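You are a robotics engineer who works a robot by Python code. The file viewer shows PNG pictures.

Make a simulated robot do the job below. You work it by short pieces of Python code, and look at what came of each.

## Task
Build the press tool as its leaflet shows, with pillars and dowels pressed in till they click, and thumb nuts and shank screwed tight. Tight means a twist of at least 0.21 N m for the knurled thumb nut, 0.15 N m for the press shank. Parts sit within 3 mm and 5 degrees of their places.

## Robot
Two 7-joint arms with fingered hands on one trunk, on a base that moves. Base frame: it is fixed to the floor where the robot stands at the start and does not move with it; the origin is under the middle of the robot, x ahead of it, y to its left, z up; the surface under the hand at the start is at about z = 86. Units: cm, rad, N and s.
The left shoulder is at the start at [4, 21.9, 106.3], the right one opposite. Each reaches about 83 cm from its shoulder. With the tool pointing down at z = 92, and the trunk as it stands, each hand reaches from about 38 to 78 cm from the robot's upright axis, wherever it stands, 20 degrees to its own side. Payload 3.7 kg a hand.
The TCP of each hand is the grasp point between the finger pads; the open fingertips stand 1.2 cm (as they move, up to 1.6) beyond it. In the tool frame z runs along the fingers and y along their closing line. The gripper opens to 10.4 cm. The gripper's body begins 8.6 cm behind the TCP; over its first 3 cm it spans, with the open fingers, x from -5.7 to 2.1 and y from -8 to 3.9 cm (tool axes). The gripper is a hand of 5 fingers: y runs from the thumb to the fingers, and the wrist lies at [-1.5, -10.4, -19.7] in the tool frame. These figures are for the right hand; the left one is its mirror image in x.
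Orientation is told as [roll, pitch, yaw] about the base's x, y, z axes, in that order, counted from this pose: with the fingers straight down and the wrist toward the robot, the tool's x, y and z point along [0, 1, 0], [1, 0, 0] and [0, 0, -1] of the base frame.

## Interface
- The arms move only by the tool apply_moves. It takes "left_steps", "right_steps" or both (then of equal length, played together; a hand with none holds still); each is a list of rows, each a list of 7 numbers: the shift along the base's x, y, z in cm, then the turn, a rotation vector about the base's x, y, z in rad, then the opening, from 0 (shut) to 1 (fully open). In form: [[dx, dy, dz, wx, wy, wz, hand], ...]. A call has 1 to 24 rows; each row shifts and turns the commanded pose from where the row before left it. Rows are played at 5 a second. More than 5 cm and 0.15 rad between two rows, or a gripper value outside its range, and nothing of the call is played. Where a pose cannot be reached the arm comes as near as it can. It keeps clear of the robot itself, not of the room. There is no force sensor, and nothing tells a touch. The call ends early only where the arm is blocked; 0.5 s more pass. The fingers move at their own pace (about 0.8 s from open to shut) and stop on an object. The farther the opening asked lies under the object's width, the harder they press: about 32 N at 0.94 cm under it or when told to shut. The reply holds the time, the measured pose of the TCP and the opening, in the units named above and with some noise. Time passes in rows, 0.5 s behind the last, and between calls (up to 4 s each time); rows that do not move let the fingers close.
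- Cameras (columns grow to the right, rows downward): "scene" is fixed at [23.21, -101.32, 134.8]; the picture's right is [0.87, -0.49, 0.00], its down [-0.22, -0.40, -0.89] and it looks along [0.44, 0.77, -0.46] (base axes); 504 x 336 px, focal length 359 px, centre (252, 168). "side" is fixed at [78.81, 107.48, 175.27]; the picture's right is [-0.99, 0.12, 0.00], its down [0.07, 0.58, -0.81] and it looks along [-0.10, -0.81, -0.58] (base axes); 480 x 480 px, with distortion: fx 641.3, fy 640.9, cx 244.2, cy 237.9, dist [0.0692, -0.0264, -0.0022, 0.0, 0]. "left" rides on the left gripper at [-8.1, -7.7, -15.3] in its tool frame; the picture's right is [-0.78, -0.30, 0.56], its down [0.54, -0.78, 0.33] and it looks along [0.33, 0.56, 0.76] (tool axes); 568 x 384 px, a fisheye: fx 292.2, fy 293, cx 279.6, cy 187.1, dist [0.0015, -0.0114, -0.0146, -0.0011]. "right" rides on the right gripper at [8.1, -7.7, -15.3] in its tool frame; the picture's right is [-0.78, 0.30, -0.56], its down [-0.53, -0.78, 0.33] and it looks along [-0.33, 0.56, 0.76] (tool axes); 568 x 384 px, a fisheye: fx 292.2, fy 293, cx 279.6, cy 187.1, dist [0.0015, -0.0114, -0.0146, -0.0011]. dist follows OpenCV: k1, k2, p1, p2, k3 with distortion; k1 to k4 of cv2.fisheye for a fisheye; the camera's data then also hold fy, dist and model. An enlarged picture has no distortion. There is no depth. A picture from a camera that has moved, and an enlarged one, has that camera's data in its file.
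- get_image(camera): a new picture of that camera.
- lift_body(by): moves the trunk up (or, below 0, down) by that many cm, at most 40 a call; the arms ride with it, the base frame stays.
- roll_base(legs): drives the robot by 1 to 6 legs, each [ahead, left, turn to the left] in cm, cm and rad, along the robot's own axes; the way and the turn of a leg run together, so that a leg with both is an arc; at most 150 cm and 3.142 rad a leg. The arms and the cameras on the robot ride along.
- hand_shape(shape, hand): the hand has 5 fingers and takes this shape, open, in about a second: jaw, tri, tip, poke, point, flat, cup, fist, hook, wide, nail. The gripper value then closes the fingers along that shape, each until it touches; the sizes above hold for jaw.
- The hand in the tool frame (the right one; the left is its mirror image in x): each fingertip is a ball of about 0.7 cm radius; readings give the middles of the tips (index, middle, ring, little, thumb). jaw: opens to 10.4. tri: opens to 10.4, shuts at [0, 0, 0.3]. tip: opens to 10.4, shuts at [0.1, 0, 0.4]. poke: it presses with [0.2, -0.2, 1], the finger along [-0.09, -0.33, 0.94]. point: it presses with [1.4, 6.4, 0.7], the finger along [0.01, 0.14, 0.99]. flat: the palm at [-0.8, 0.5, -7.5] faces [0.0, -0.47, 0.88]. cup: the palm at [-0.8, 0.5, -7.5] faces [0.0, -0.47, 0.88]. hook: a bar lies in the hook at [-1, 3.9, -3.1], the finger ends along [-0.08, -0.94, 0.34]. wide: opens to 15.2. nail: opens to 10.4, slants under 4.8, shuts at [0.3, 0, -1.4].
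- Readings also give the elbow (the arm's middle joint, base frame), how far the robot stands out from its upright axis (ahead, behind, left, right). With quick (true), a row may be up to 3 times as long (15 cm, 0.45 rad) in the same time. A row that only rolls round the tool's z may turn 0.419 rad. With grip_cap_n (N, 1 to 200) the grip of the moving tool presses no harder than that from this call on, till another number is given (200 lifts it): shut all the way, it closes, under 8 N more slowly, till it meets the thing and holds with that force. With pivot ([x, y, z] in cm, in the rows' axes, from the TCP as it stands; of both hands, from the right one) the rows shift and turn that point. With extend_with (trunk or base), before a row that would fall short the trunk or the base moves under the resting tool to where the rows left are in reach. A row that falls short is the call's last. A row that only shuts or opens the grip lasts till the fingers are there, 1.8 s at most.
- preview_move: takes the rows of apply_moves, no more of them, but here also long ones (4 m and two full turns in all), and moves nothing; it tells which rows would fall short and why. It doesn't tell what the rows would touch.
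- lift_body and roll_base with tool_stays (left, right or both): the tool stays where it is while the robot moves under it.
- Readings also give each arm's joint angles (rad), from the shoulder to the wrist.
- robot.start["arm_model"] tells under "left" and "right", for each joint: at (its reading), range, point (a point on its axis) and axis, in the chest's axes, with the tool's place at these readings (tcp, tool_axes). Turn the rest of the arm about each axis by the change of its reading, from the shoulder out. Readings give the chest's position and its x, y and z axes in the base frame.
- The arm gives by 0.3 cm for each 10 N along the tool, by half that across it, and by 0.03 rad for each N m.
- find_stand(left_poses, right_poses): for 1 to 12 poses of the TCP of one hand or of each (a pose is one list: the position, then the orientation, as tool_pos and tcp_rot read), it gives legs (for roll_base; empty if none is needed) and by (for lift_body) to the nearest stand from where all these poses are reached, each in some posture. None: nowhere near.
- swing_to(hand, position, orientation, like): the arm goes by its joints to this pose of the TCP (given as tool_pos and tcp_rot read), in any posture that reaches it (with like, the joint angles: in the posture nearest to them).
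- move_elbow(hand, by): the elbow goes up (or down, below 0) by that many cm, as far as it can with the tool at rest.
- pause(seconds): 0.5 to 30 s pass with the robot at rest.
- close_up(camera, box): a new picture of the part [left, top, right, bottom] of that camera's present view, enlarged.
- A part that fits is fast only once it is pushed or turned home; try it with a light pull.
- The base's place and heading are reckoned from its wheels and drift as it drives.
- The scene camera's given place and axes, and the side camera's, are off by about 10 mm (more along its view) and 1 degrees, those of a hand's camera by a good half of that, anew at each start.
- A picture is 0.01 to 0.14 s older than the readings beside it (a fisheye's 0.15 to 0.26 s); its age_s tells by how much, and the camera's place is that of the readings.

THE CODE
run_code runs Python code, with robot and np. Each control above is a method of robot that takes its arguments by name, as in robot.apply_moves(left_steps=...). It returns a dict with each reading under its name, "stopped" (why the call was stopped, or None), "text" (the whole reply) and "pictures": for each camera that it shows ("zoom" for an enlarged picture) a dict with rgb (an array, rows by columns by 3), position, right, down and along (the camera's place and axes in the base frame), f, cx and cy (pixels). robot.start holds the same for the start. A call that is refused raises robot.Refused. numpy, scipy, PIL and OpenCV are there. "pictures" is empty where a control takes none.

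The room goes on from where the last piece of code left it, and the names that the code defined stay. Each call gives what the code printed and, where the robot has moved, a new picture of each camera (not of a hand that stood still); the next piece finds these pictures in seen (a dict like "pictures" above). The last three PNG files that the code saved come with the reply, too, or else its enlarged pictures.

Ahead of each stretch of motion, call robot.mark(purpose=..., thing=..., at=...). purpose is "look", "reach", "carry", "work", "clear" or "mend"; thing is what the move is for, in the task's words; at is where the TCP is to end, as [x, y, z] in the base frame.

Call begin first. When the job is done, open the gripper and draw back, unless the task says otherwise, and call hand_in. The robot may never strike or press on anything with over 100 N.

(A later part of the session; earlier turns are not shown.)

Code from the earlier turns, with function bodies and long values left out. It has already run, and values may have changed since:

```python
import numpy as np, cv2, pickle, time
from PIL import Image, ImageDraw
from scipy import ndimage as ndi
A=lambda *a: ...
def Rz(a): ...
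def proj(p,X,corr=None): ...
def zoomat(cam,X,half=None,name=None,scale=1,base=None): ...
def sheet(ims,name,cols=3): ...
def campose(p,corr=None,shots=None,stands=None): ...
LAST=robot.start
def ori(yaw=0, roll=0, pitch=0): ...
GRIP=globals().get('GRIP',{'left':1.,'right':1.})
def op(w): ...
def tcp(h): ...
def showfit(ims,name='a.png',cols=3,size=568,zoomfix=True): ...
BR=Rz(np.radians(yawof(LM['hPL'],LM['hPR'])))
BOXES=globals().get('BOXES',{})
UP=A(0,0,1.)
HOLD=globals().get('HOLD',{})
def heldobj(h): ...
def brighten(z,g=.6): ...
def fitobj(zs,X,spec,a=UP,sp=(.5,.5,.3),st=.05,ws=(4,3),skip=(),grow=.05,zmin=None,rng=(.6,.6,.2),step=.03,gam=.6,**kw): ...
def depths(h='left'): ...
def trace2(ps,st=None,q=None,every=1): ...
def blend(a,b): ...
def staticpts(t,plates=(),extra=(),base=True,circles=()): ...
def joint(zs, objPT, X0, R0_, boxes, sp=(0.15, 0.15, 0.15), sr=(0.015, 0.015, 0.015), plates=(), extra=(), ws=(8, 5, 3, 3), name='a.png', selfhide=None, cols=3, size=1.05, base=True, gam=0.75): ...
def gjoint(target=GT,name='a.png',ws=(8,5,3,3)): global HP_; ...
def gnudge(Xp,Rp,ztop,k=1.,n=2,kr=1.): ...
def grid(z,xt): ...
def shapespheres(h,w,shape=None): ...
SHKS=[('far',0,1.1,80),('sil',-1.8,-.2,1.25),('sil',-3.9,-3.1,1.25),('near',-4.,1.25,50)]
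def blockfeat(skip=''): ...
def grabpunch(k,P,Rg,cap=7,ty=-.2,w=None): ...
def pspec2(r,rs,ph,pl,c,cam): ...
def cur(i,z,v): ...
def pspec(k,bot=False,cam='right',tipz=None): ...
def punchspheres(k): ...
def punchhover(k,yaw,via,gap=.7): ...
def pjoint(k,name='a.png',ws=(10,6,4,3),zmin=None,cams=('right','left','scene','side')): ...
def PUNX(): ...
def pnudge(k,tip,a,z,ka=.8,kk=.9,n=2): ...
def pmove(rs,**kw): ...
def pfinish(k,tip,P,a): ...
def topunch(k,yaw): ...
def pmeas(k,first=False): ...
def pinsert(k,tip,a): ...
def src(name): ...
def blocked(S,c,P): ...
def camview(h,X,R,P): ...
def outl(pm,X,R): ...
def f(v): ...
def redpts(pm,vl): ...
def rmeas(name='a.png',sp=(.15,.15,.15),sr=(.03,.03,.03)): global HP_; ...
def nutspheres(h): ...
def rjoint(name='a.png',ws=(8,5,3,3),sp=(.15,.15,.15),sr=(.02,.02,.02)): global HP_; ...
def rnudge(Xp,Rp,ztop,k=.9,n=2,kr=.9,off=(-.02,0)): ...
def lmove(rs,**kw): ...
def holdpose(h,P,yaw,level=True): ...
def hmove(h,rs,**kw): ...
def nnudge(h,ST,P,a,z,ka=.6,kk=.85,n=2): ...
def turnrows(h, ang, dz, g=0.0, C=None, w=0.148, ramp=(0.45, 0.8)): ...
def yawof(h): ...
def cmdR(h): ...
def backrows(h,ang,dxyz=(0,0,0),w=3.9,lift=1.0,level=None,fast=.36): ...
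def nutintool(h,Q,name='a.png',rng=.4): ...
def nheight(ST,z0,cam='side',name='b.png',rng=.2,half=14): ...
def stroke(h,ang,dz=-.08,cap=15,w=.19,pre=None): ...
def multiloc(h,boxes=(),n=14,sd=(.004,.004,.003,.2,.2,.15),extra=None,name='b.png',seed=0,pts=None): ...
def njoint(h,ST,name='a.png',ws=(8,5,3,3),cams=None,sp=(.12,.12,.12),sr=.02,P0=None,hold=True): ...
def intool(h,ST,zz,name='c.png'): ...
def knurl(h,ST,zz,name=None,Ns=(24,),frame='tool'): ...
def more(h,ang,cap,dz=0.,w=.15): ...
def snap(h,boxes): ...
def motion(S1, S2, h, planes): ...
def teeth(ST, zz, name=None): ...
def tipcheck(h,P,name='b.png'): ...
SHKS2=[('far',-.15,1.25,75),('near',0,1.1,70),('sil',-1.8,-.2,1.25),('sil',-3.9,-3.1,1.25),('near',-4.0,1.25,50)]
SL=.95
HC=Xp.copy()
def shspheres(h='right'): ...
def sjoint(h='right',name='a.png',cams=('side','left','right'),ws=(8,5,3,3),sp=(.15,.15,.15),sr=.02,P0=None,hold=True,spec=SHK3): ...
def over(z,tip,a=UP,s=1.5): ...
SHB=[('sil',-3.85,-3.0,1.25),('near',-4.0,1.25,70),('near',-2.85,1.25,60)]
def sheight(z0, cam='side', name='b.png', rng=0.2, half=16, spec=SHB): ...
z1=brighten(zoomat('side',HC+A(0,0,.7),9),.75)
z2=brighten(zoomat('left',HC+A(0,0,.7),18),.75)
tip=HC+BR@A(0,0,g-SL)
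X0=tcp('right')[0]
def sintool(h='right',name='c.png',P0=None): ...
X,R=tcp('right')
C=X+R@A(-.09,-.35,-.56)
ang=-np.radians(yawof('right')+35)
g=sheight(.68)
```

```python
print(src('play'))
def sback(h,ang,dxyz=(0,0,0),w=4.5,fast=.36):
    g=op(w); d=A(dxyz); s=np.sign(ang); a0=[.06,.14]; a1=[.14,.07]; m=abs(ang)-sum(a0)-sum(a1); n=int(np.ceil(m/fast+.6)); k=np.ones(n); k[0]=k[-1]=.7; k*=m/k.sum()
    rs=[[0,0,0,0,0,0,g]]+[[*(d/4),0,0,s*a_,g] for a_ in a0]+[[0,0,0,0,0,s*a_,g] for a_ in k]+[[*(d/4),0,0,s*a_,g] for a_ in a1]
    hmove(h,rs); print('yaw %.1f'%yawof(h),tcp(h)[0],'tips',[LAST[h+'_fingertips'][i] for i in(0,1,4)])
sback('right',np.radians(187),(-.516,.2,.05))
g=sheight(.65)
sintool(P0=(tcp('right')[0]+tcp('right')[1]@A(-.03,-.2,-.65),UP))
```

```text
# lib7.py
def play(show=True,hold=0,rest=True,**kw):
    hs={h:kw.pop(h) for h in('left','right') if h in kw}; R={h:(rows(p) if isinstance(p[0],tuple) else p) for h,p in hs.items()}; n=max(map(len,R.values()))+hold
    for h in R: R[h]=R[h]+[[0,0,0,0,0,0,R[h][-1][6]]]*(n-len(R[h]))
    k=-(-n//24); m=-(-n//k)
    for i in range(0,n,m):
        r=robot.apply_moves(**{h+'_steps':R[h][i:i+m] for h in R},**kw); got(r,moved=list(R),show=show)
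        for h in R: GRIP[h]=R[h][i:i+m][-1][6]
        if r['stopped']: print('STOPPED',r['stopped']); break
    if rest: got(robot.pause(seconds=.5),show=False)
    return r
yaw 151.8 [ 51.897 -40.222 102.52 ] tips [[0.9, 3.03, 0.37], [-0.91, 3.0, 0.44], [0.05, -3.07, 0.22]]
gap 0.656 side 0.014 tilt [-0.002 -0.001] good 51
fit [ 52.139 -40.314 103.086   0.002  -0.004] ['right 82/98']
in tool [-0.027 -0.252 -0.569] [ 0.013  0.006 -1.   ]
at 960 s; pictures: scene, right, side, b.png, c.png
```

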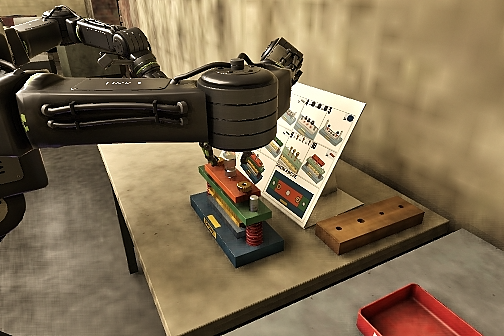

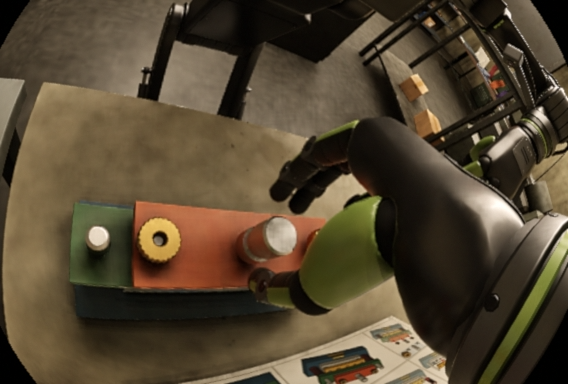

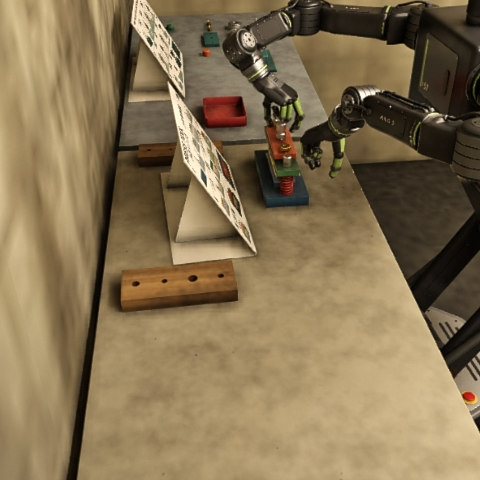

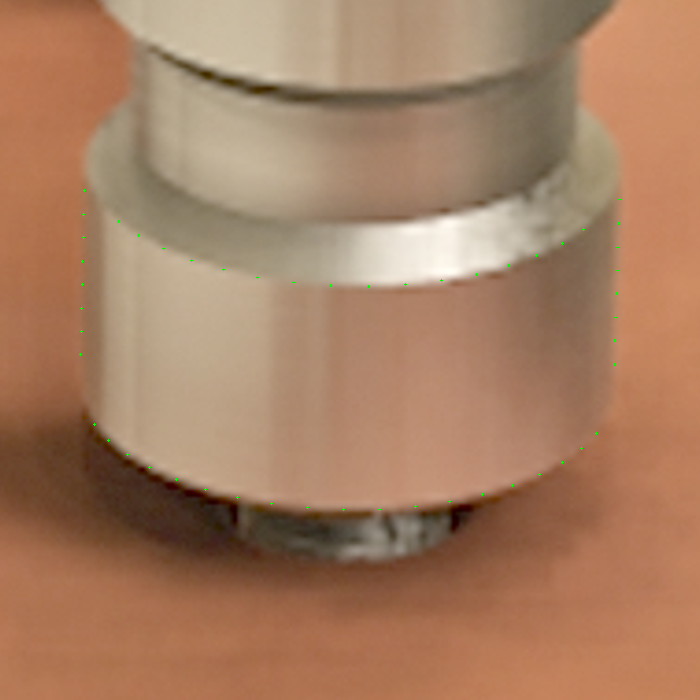

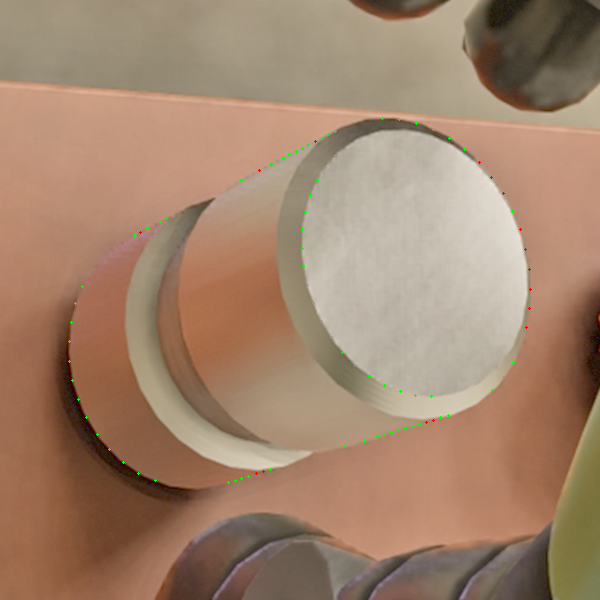

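```python
def sstroke(h,ang,shift=(.2,-.39),dz=-.078,cap=15,w=.2,p=(-.03,-.22)):
    X,R=tcp(h); d=-(R@A(*p,0))*A(1,1,0)
    def mk(w):
        ramp=(.35,.75); n=int(np.ceil(abs(ang)/w+2*(len(ramp)-sum(ramp)))); k=np.ones(n); k[:2]=ramp; k[-2:]=ramp[::-1]; k/=k.sum(); c=np.r_[0,np.cumsum(k)]
        P=A([Rz(ang*f)@d-d for f in c]); P+=c[:,None]*(A(*shift,dz)-P[-1]); return [[0,0,0,0,0,0,0]]+[[*dp,0,0,ang*f,0] for dp,f in zip(np.diff(P,axis=0),k)]
    try: rs=mk(w); hmove(h,rs,grip_cap_n=cap)
    except robot.Refused as e:
        print('refused',str(e)[:200]); rs=mk(.149); hmove(h,rs,grip_cap_n=cap)
    print(len(rs),'rows, end yaw %.1f'%yawof(h),tcp(h)[0],'tips',[LAST[h+'_fingertips'][i] for i in(0,1,4)])
sstroke('right',-np.radians(187))
g=sheight(.58)
sintool(P0=(tcp('right')[0]+tcp('right')[1]@A(-.05,-.25,-.6),UP))
```

```text
20 rows, end yaw -35.0 [ 52.121 -40.621 102.552] tips [[0.91, 1.42, 0.5], [-0.96, 1.22, 0.37], [0.03, -1.87, 0.3]]
gap 0.576 side 0.022 tilt [-0.002 -0.001] good 50
fit [ 51.992 -40.533 103.093   0.001   0.   ] ['right 67/71']
in tool [ 0.006 -0.151 -0.543] [ 0.014  0.01  -1.   ]
at 966 s; pictures: scene, right, side, b.png, c.png
```

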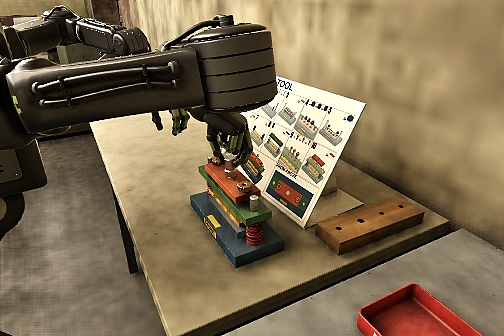

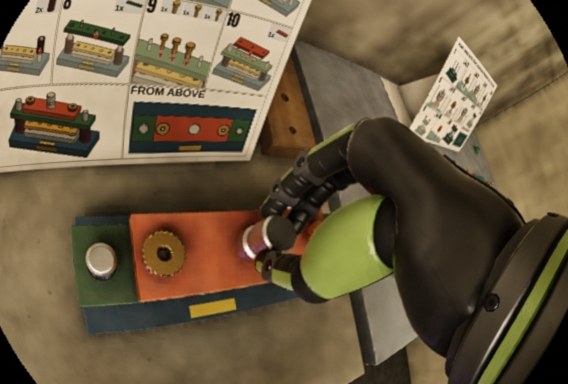

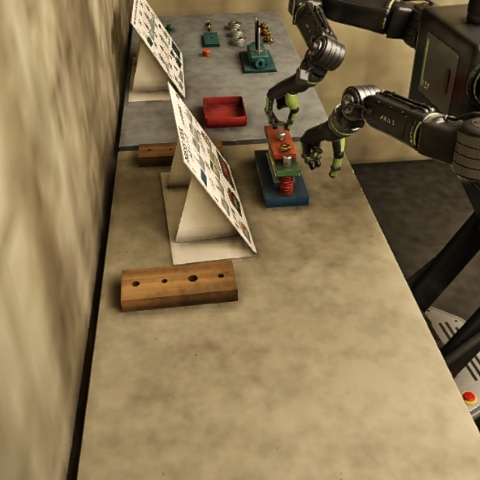

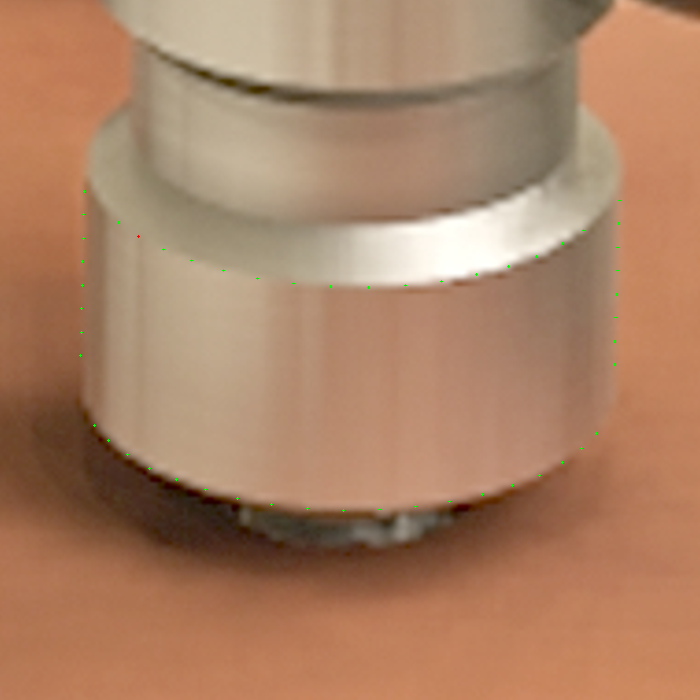

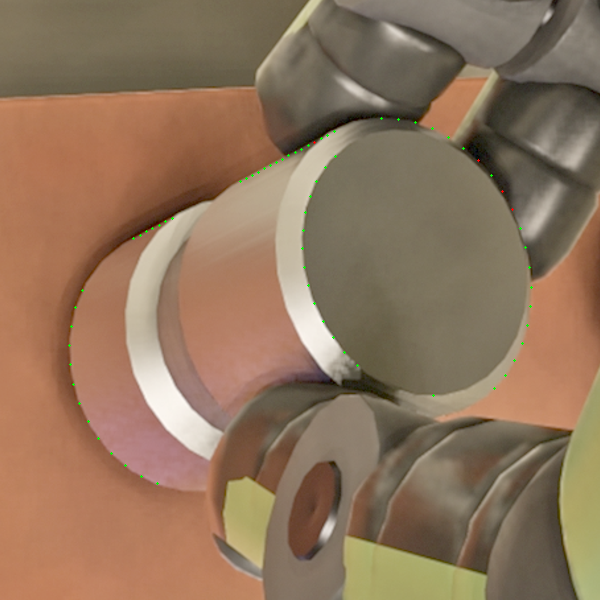

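```python
def inT(name=None):
    X,R=tcp('right'); P0=X+R@A(-.03,-.22,-.58); z=brighten(zoomat('right',P0-UP*1.5,48),.75)
    Q,aq,ims=fitobj([z],P0,SHKS2,sp=(.15,.15,.15),st=.006,rng=(.35,.35,.2),skip=tuple(BOXES),verbose=False)
    if name: showfit(ims,name=name,size=500)
    p=(Q-X)@R; print('in tool',p,len(ims[0][1][0][1])); return p
GAPS=[.74,.655,.576]
for i in range(3):
    sback('right',np.radians(187),(-.22,.37,0),w=4.2)
    p=inT()
    if np.hypot(*(p[:2]-A(-.03,-.22)))>.25: print('off centre'); break
    sstroke('right',-np.radians(187),shift=(.22,-.37))
    g=sheight(GAPS[-1]-.078); GAPS.append(g); p=inT('c.png'); print(LAST['right_joint angles'],LAST['right_elbow'] if 'right_elbow' in LAST else '')
    if abs(GAPS[-2]-g-.078)>.03 or np.hypot(*(p[:2]-A(-.03,-.22)))>.3: print('check'); break
```

```text
yaw 152.1 [ 51.907 -40.218 102.462] tips [[0.96, 2.79, 0.4], [-0.91, 2.82, 0.38], [-0.05, -2.89, 0.34]]
in tool [ 0.022 -0.21  -0.513] 83
20 rows, end yaw -35.3 [ 52.122 -40.774 102.48 ] tips [[0.98, 1.28, 0.45], [-0.93, 1.06, 0.27], [0.05, -1.94, 0.19]]
gap 0.499 side 0.014 tilt [-0.001 -0.001] good 50
in tool [ 0.101 -0.276 -0.501] 65
[1.758, 0.62, -1.78, 2.189, 1.11, -1.798, 2.218] [41.24, -65.15, 126.81]
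yaw 151.9 [ 51.944 -40.155 102.469] tips [[0.78, 2.82, 0.48], [-0.87, 2.79, 0.4], [-0.02, -2.87, 0.3]]
in tool [ 0.063 -0.261 -0.422] 85
20 rows, end yaw -34.7 [ 52.248 -40.792 102.617] tips [[0.8, 1.3, 0.43], [-0.89, 1.05, 0.26], [0.03, -1.99, 0.35]]
gap 0.421 side 0.014 tilt [-0.001 -0.001] good 50
in tool [ 0.062 -0.315 -0.41 ] 64
[1.785, 0.618, -1.805, 2.187, 1.122, -1.773, 2.215] [41.25, -64.97, 127.7]
yaw 152.2 [ 52.008 -40.184 102.601] tips [[0.87, 2.76, 0.37], [-0.89, 2.95, 0.41], [0.0, -2.83, 0.21]]
in tool [ 0.081 -0.211 -0.382] 82
20 rows, end yaw -34.5 [ 52.253 -40.711 102.501] tips [[0.88, 1.41, 0.38], [-0.94, 1.11, 0.28], [-0.01, -2.0, 0.31]]
gap 0.344 side 0.051 tilt [ 0.002 -0.001] good 49
in tool [ 0.066 -0.222 -0.341] 64
[1.817, 0.613, -1.84, 2.187, 1.14, -1.742, 2.22] [40.94, -64.73, 128.52]
at 998 s; pictures: scene, side, b.png, c.png
```

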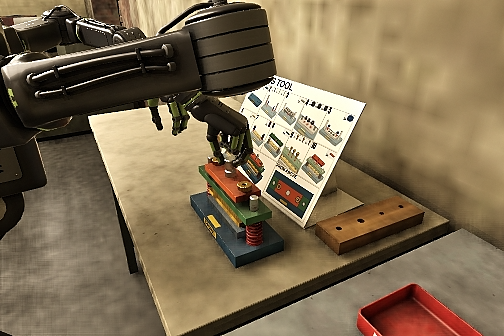

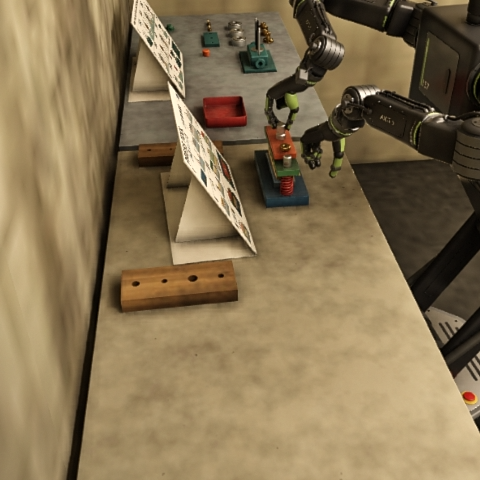

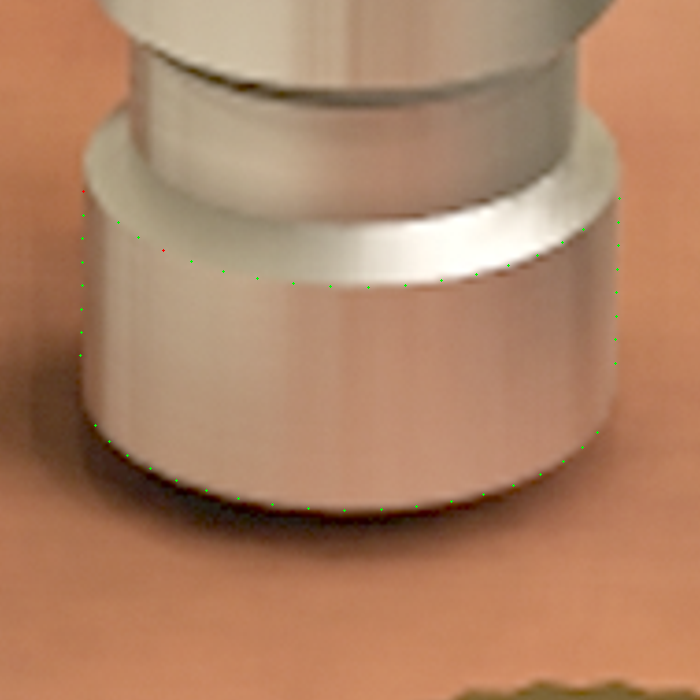

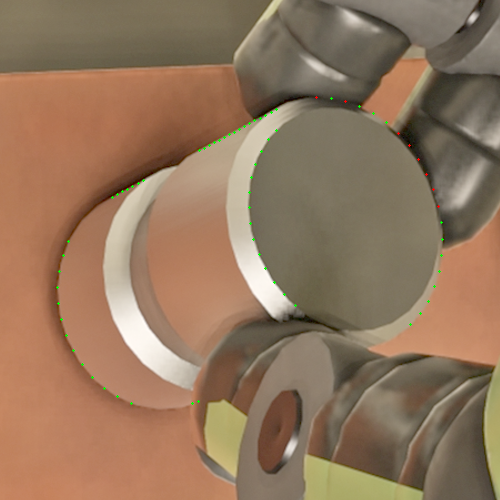

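```python
for i in range(3):
    sback('right',np.radians(186.5),(-.22,.37,-.3 if i==0 else -.05),w=4.2)
    p=inT()
    if np.hypot(*(p[:2]-A(-.03,-.22)))>.25: print('off centre'); break
    sstroke('right',-np.radians(187),shift=(.22,-.37))
    g=sheight(GAPS[-1]-.078); GAPS.append(g); p=inT('c.png'); print(LAST['right_joint angles'],LAST['right_elbow'] if 'right_elbow' in LAST else '')
    if abs(GAPS[-2]-g-.078)>.03 or np.hypot(*(p[:2]-A(-.03,-.22)))>.3: print('check'); break
```

```text
yaw 151.9 [ 51.958 -40.264 102.153] tips [[0.93, 2.79, 0.43], [-0.9, 2.8, 0.29], [-0.05, -2.96, 0.34]]
in tool [ 0.022 -0.16  -0.573] 85
20 rows, end yaw -35.2 [ 52.215 -40.591 102.295] tips [[0.96, 1.31, 0.47], [-0.96, 1.16, 0.19], [-0.21, -1.89, 0.25]]
gap 0.269 side 0.041 tilt [ 0.001 -0.001] good 47
in tool [-0.005 -0.2   -0.549] 65
[1.749, 0.616, -1.798, 2.187, 1.094, -1.782, 2.227] [41.32, -65.0, 127.3]
yaw 151.0 [ 52.031 -40.211 102.183] tips [[0.92, 2.86, 0.37], [-0.93, 2.73, 0.38], [0.03, -2.92, 0.32]]
in tool [-0.014 -0.164 -0.569] 82
20 rows, end yaw -35.7 [ 52.208 -40.692 102.047] tips [[0.89, 1.35, 0.52], [-0.88, 1.24, 0.34], [-0.03, -1.94, 0.26]]
gap 0.195 side 0.046 tilt [ 0.003 -0.001] good 48
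in tool [-0.02  -0.198 -0.524] 67
[1.758, 0.609, -1.808, 2.18, 1.105, -1.778, 2.236] [41.54, -64.67, 127.57]
yaw 150.7 [ 52.061 -40.223 102.217] tips [[0.88, 2.88, 0.38], [-0.96, 2.86, 0.41], [-0.06, -2.96, 0.24]]
in tool [-0.005 -0.072 -0.505] 83
20 rows, end yaw -36.0 [ 52.061 -40.715 102.075] tips [[0.77, 1.4, 0.43], [-0.93, 1.3, 0.36], [-0.32, -1.71, 0.29]]
gap 0.134 side 0.103 tilt [0.003 0.002] good 51
in tool [ 0.077 -0.128 -0.51 ] 65
[1.724, 0.614, -1.777, 2.176, 1.093, -1.803, 2.227] [41.2, -64.83, 127.0]
at 1030 s; pictures: scene, right, side, b.png, c.png
```

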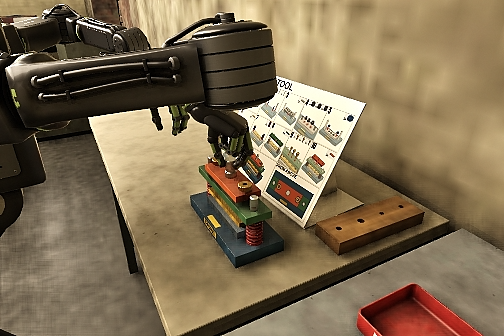

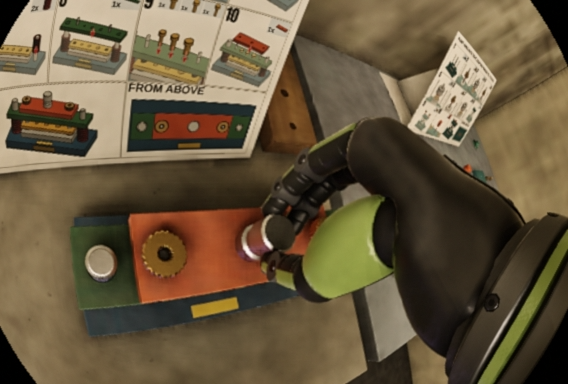

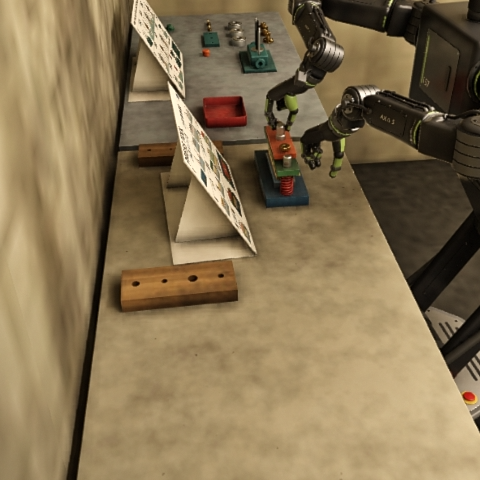

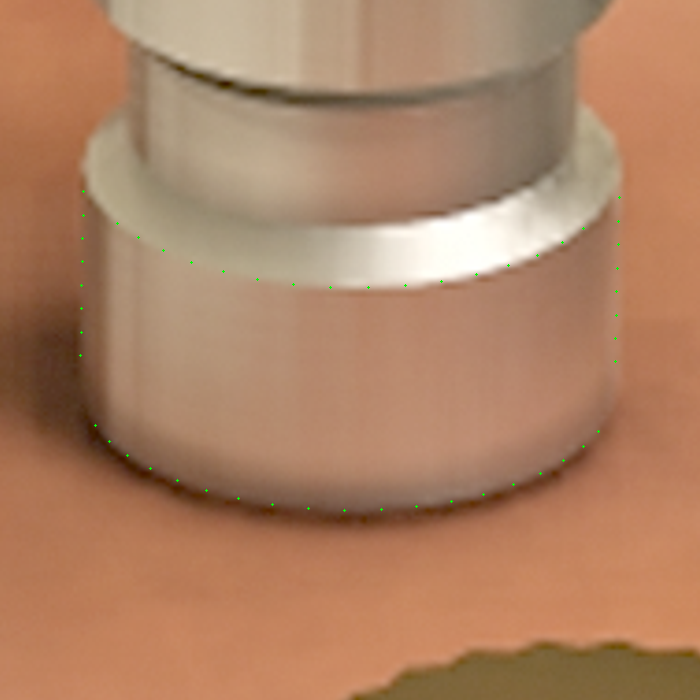

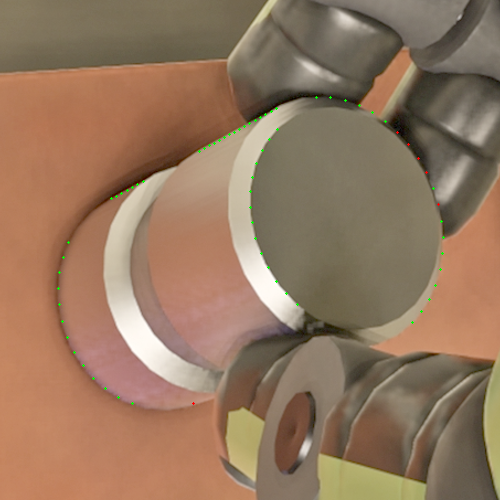

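```python
z1=brighten(zoomat('side',HC+A(0,0,.7),9),.75); z2=brighten(zoomat('left',HC+A(0,0,.7),18),.75); z3=brighten(zoomat('scene',HC+A(0,0,.7),12),.75); z4=brighten(zoomat('right',HC+A(0,0,.5),24),.75)
sheet([z1,z2,z3,z4],'a.png',cols=2)
P1,a1=sjoint(hold=False,cams=('side','left'),P0=(HC+A(0,0,.12+4),UP),sp=(.1,.1,.1),sr=.003,name='b.png',spec=SHB)
print(P1-HC)
```

```text
joint d [ 0.039 -0.031 -0.003 -0.002  0.     0.   ] {'left': [-0.0008, -0.01, -0.0067, -0.062, 0.1121, -0.0085], 'side': [-0.0003, 0.0]} ['side 187/209', 'side 440/494', 'left 109/122', 'left 352/475']
tip off [ 0.039 -0.041 -0.833] tilt [0.    0.002] tips [-1.068 -1.021 -0.946]
[ 0.039 -0.031  4.117]
at 1030 s; pictures: a.png, b.png
```

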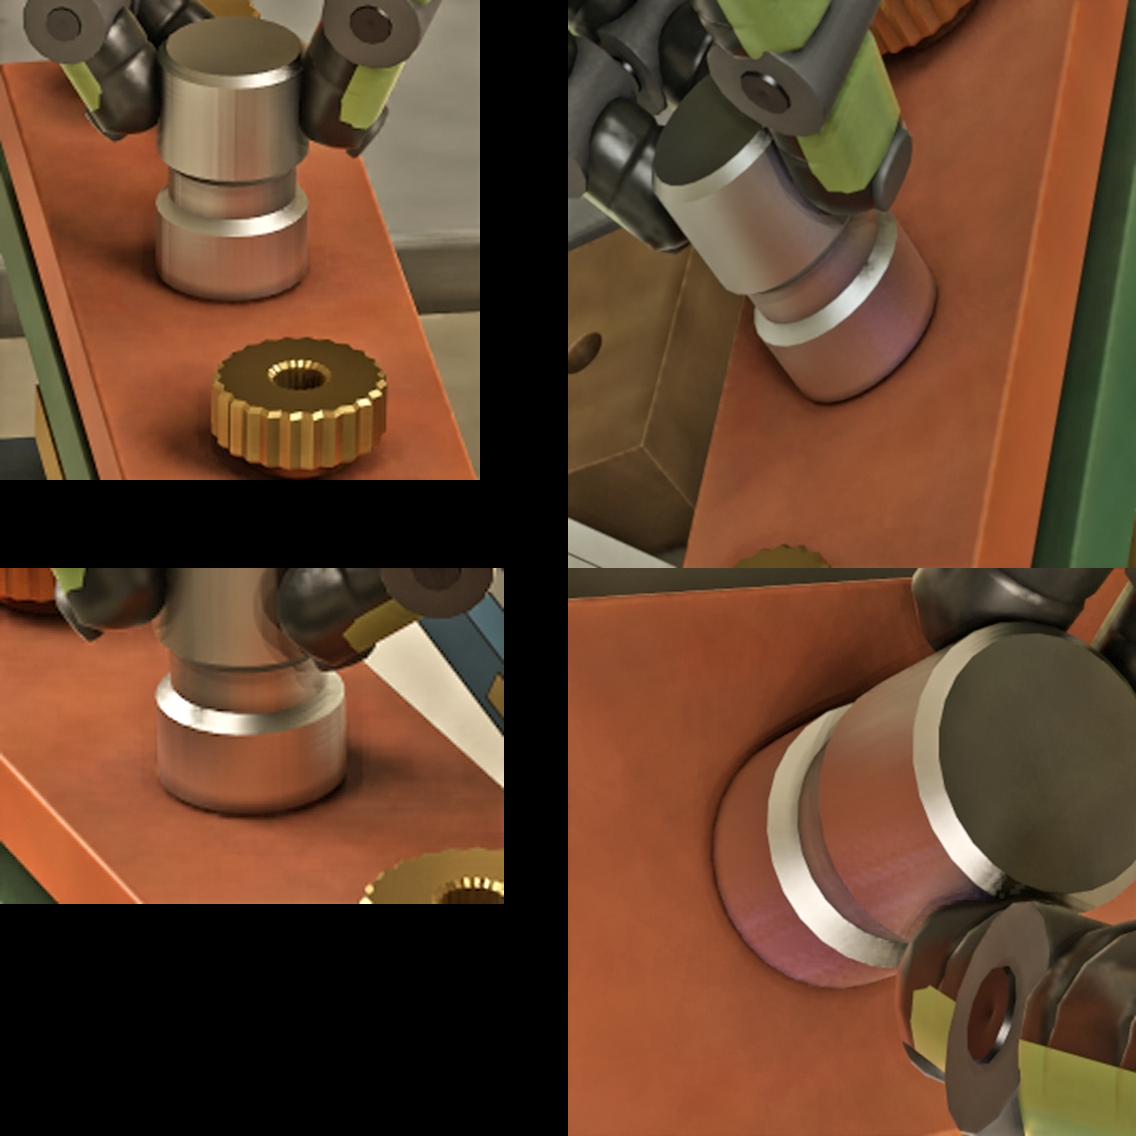

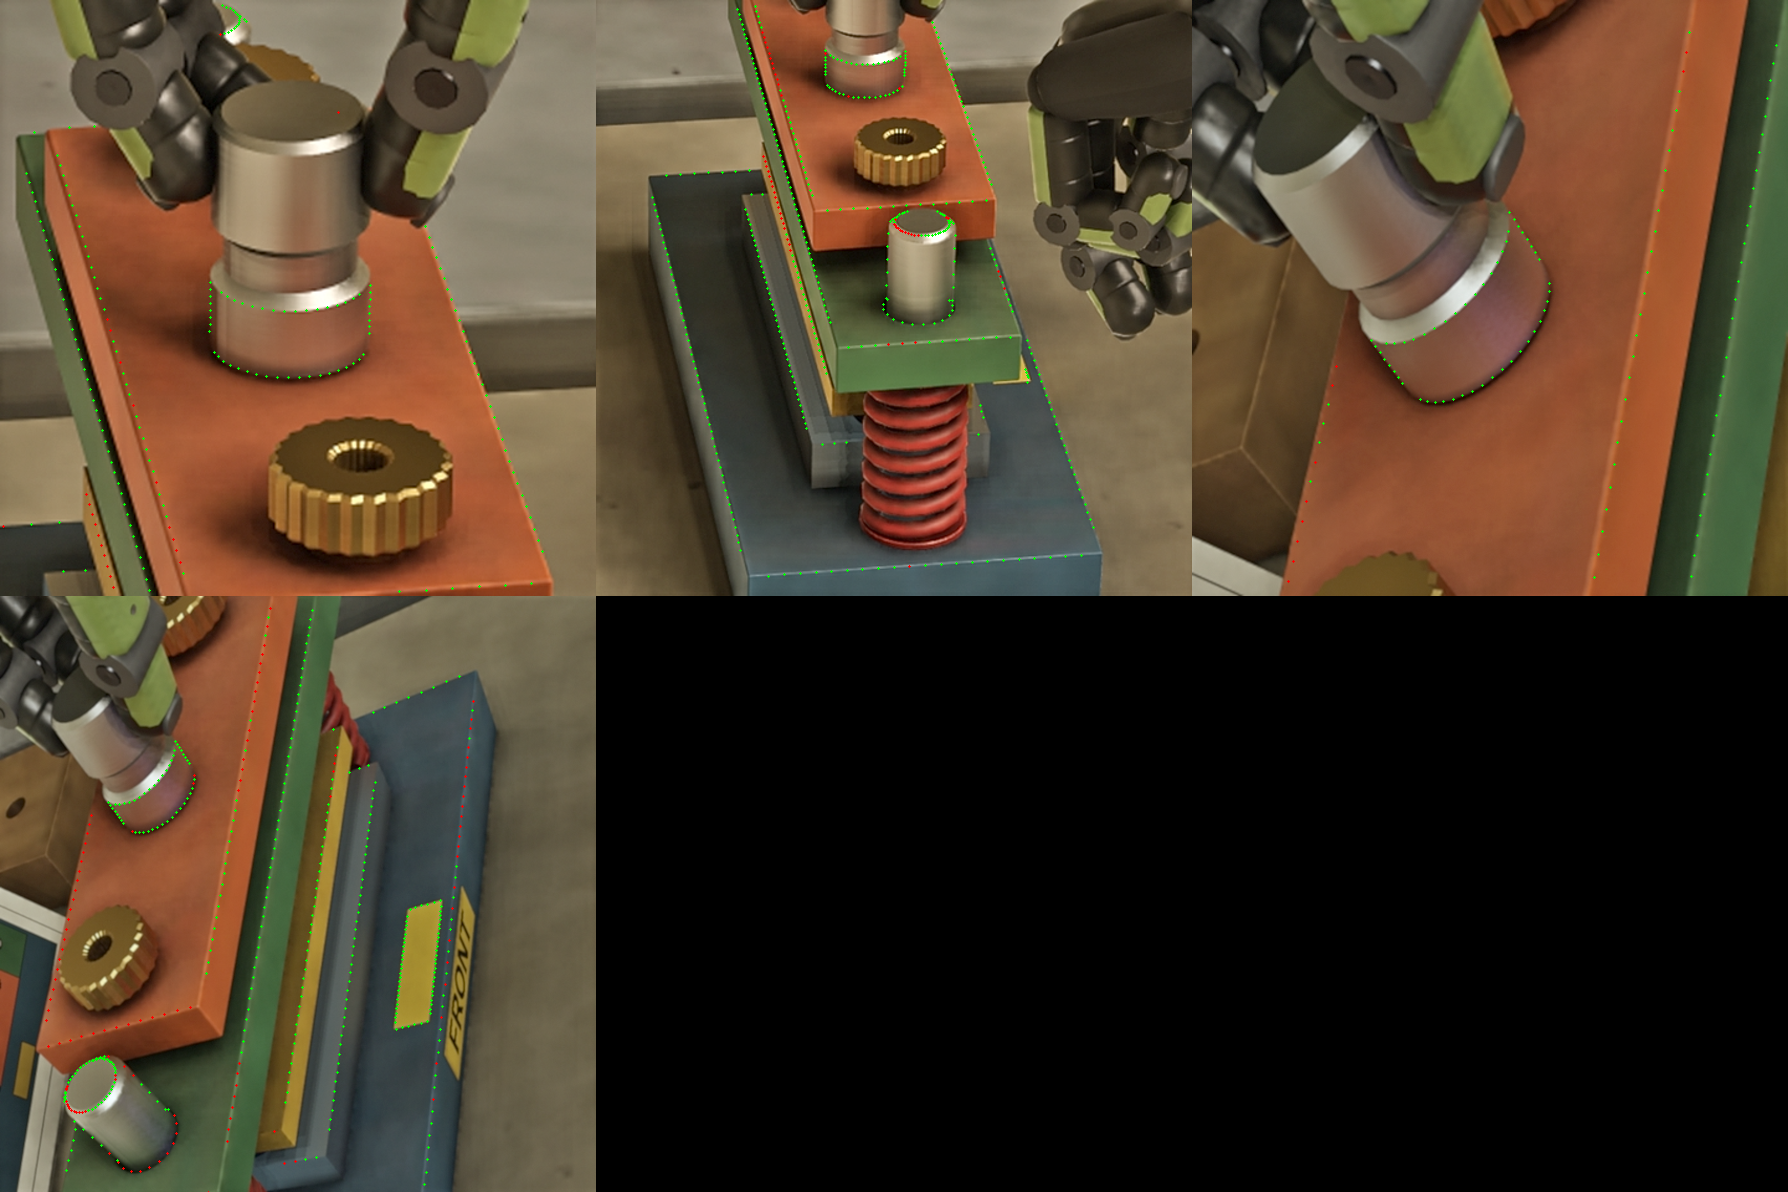

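```python
R152=ori(151) if False else None
X,R=tcp('right'); Rs=Rz(np.radians(187))@R; d=-(Rs@A(-.03,-.22,0))*A(1,1,0); ang=-np.radians(187)
Pf=lambda f:(Rz(ang*f)@d-d)+f*(A(.22,-.37,0)-(Rz(ang)@d-d))
sh=Pf(1-70/187)-Pf(1)+A(-.07,0,-.12); print(sh)
robot.mark(purpose="work", thing="tighten the press shank", at=[52.0,-40.4,102.0])
sback('right',np.radians(70),sh,w=4.0,fast=.3)
g=sheight(.12,name=None); p=inT('c.png')
def refs(): 
    return {'side':zoomat('side',HC+A(0,0,2.1),10),'scene':zoomat('scene',HC+A(0,0,2.1),18),'left':zoomat('left',HC+A(0,0,2.1),24),'right':zoomat('right',HC+A(0,0,3),36)}
REF0=refs(); sheet([brighten(z,.8) for z in REF0.values()],'a.png',cols=2)
```

```text
[-0.032  0.322 -0.12 ]
yaw 33.8 [ 52.247 -40.148 102.074] tips [[0.79, 2.83, 0.41], [-0.87, 2.71, 0.38], [0.06, -2.95, 0.27]]
gap 0.130 side 0.016 tilt [-0.     0.001] good 48
in tool [-0.157 -0.274 -0.533] 86
at 1033 s; pictures: scene, right, side, c.png, a.png
```

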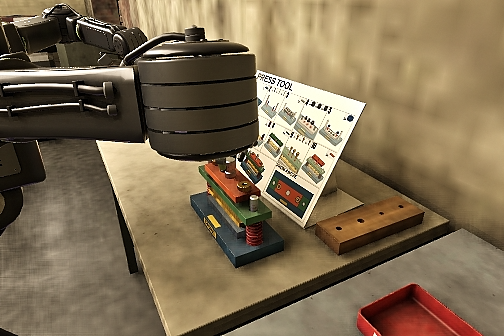

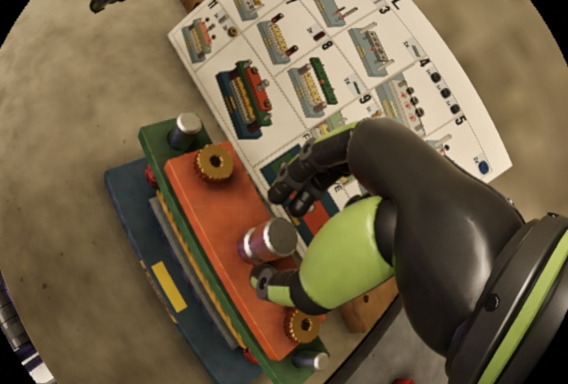

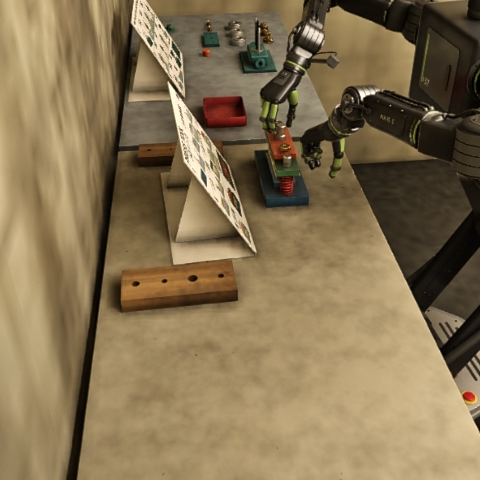

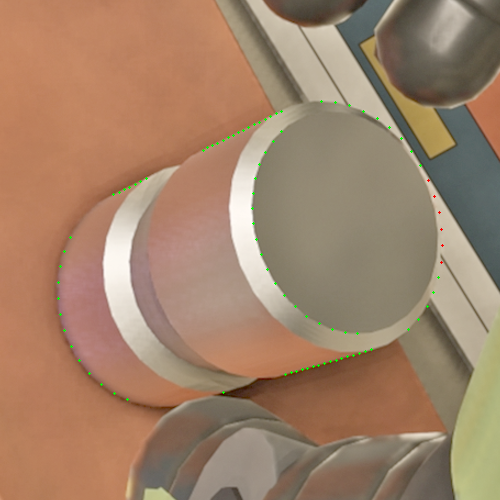

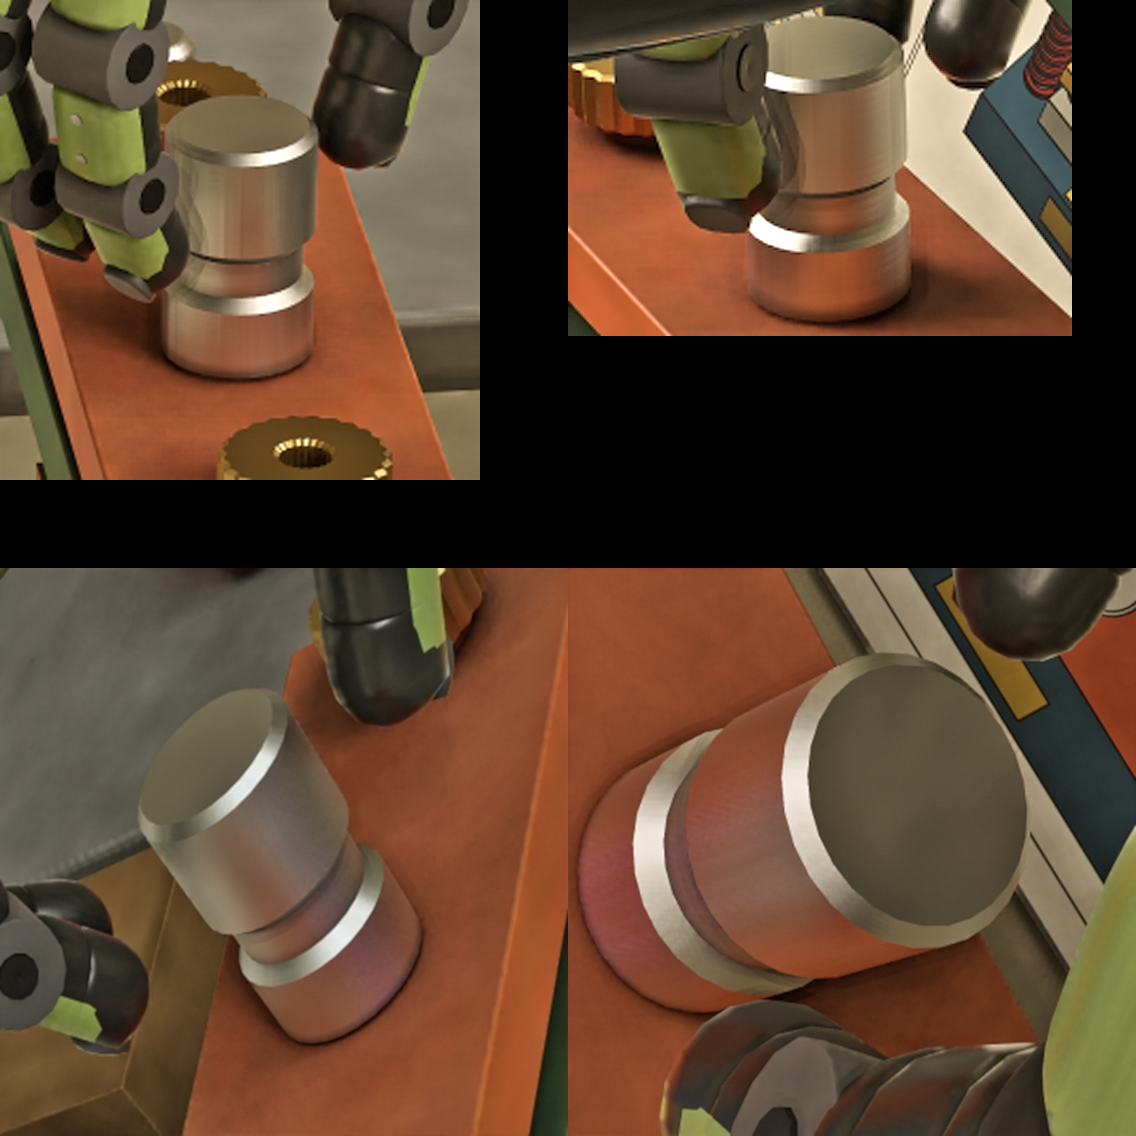

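```python
def sfit(z,P0,spec=SHKS):
    Q,aq,ims=fitobj([brighten(z,.8)],P0,spec,sp=(.12,.12,.1),st=.004,rng=(.3,.3,.15),skip=tuple(BOXES),verbose=False); return Q,aq
def unwrap(z,Q,zz=(-1.8,-.3),r=1.25,half=65,n=12):
    t=campose(z)[1]; az=np.degrees(np.arctan2(*(t-Q)[1::-1])); an=np.arange(np.round(az)-half,np.round(az)+half,.5); hs=np.linspace(*zz,n)
    P=Q+np.stack([r*np.cos(np.radians(an))[None]+0*hs[:,None],r*np.sin(np.radians(an))[None]+0*hs[:,None],hs[:,None]+0*an[None]],-1)
    U=proj(z,P.reshape(-1,3)); im=np.stack([ndi.map_coordinates(z['rgb'][...,c].astype(float),U[:,::-1].T,order=1) for c in range(3)],-1).reshape(n,len(an),3); return an,im
def facets(h='right',k=3):
    out=[]
    for i in range(k):
        X,R=tcp(h); P0=X+R@A(-.05,-.22,-.55); z=zoomat(h,P0,26); Q,aq=sfit(z,P0,SHKS2); g=ndi.gaussian_filter(z['rgb'].astype(float).mean(2),1.); an=np.radians(np.arange(0,360,.5)); rr=np.arange(1.0,1.2,.002)
        P=Q+np.stack([rr[:,None]*np.cos(an),rr[:,None]*np.sin(an),0*rr[:,None]*an],-1); U=proj(z,P.reshape(-1,3)); I=ndi.map_coordinates(g,U[:,::-1].T,order=1).reshape(len(rr),-1)
        G=np.abs(ndi.gaussian_filter1d(I,3,axis=0,order=1)); Wt=np.maximum(G-.6*G.max(0),0); rad=(Wt*rr[:,None]).sum(0)/(Wt.sum(0)+1e-9); w=np.clip(G.max(0)/np.percentile(G.max(0),80),0,1)**2
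        e=np.clip(rad-ndi.median_filter(rad,61,mode='wrap'),-.012,.012); sp={m:(w*e*np.exp(1j*m*an)).sum()/w.sum()*2 for m in(20,24,28,32,36)}; out.append(sp)
    return {m:(round(float(abs(np.mean([o[m] for o in out]))),4),[round(float(np.degrees(np.angle(o[m]))/m%(360/m)),1) for o in out]) for m in out[0]}
print(facets())
def strips(zz=(-3.8,-2.95)):
    o={}
    for c,hf in(('side',10),('scene',18),('left',24)):
        acc=[]
        for i in range(3):
            z=zoomat(c,HC+A(0,0,2.1),hf); Q,aq=sfit(z,HC+A(0,0,4.13),SHB); an,a_=unwrap(z,Q,zz); an2,b_=unwrap(z,Q); acc.append(np.vstack([b_,a_]))
        o[c]=(an,np.mean(acc,0))
    return o
def showstrips(L,name):
    rows_=[]
    for c in L[0]:
        for o in L:
            g=o[c][1].mean(2); hp=g-ndi.gaussian_filter1d(g,10,axis=1); rows_.append(np.clip(128+hp*12,0,255)); rows_.append(np.zeros((1,g.shape[1])))
        rows_.append(np.full((3,g.shape[1]),255))
    im=np.vstack(rows_).astype('uint8'); Image.fromarray(im).resize((im.shape[1]*5,im.shape[0]*5),Image.BICUBIC).save(name)
S0=strips(); showstrips([S0],'a.png')
```

```text
{20: (0.0013, [12.3, 12.3, 12.4]), 24: (0.0005, [2.3, 2.4, 2.4]), 28: (0.0018, [3.5, 3.5, 3.5]), 32: (0.0002, [0.2, 0.2, 0.4]), 36: (0.0001, [8.6, 8.1, 8.5])}
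at 1033 s; pictures: a.png
```

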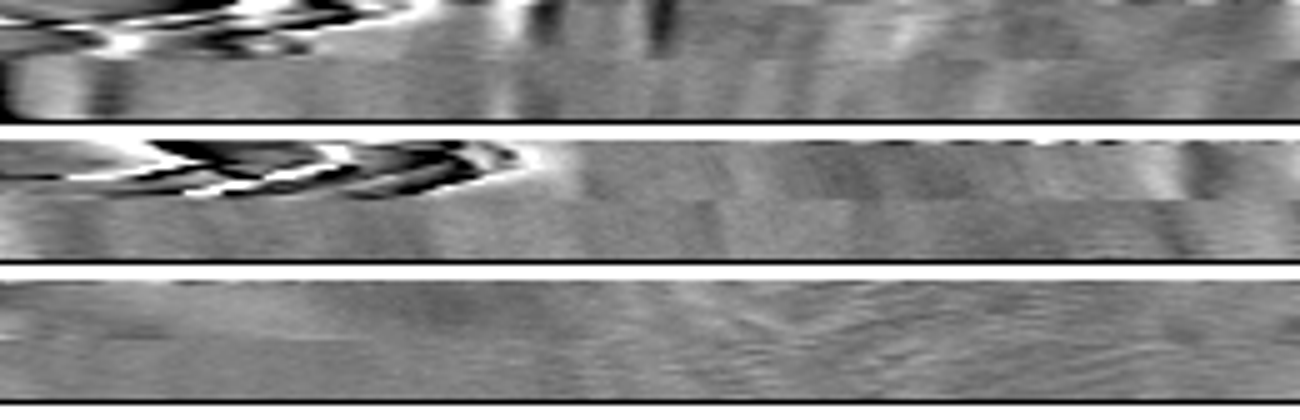

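```python
F0=facets(); X,R=tcp('right'); p=inT()
pre=(R@A(p[0]-0.,p[1]+.17,0))*A(1,1,0); print(pre)
a_=-np.radians(28); k=A(.15,.25,.25,.22,.13)
d=-(R@A(0,-.17,0))*A(1,1,0); dd=Rz(a_)@d-d
hmove('right',[[*pre,0,0,0,GRIP['right']],[0,0,0,0,0,0,0]]+[[*(dd*f),0,0,a_*f,0] for f in k],grip_cap_n=26)
print('yaw %.1f'%yawof('right'),tcp('right')[0],LAST['right_tcp_rot'],[LAST['right_fingertips'][i] for i in(0,1,4)])
g=sheight(.12,name=None); p=inT('c.png'); F1=facets(); print(F0,F1,sep='\n')
S1=strips(); showstrips([S0,S1],'a.png')
REF1=refs(); sheet([brighten(z,.8) for z in REF1.values()],'b.png',cols=2)
```

```text
in tool [-0.158 -0.274 -0.532] 86
[ 0.001 -0.189 -0.   ]
yaw 6.1 [ 52.18  -40.5   101.907] [0.012, -0.011, 0.1] [[1.05, 1.17, 0.36], [-0.99, 1.15, 0.28], [-0.39, -1.65, 0.26]]
gap 0.130 side 0.020 tilt [-0.     0.001] good 50
in tool [-0.017 -0.136 -0.561] 64
{20: (0.0013, [12.4, 12.3, 12.4]), 24: (0.0005, [2.3, 2.4, 2.4]), 28: (0.0018, [3.5, 3.5, 3.5]), 32: (0.0002, [0.1, 0.2, 0.2]), 36: (0.0001, [8.3, 8.7, 9.2])}
{20: (0.0006, [10.4, 10.4, 10.1]), 24: (0.0003, [1.7, 1.7, 2.3]), 28: (0.0022, [11.5, 11.5, 11.4]), 32: (0.0004, [1.1, 1.4, 1.3]), 36: (0.0004, [4.2, 4.1, 4.0])}
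at 1036 s; pictures: scene, right, side, c.png, a.png, b.png
```

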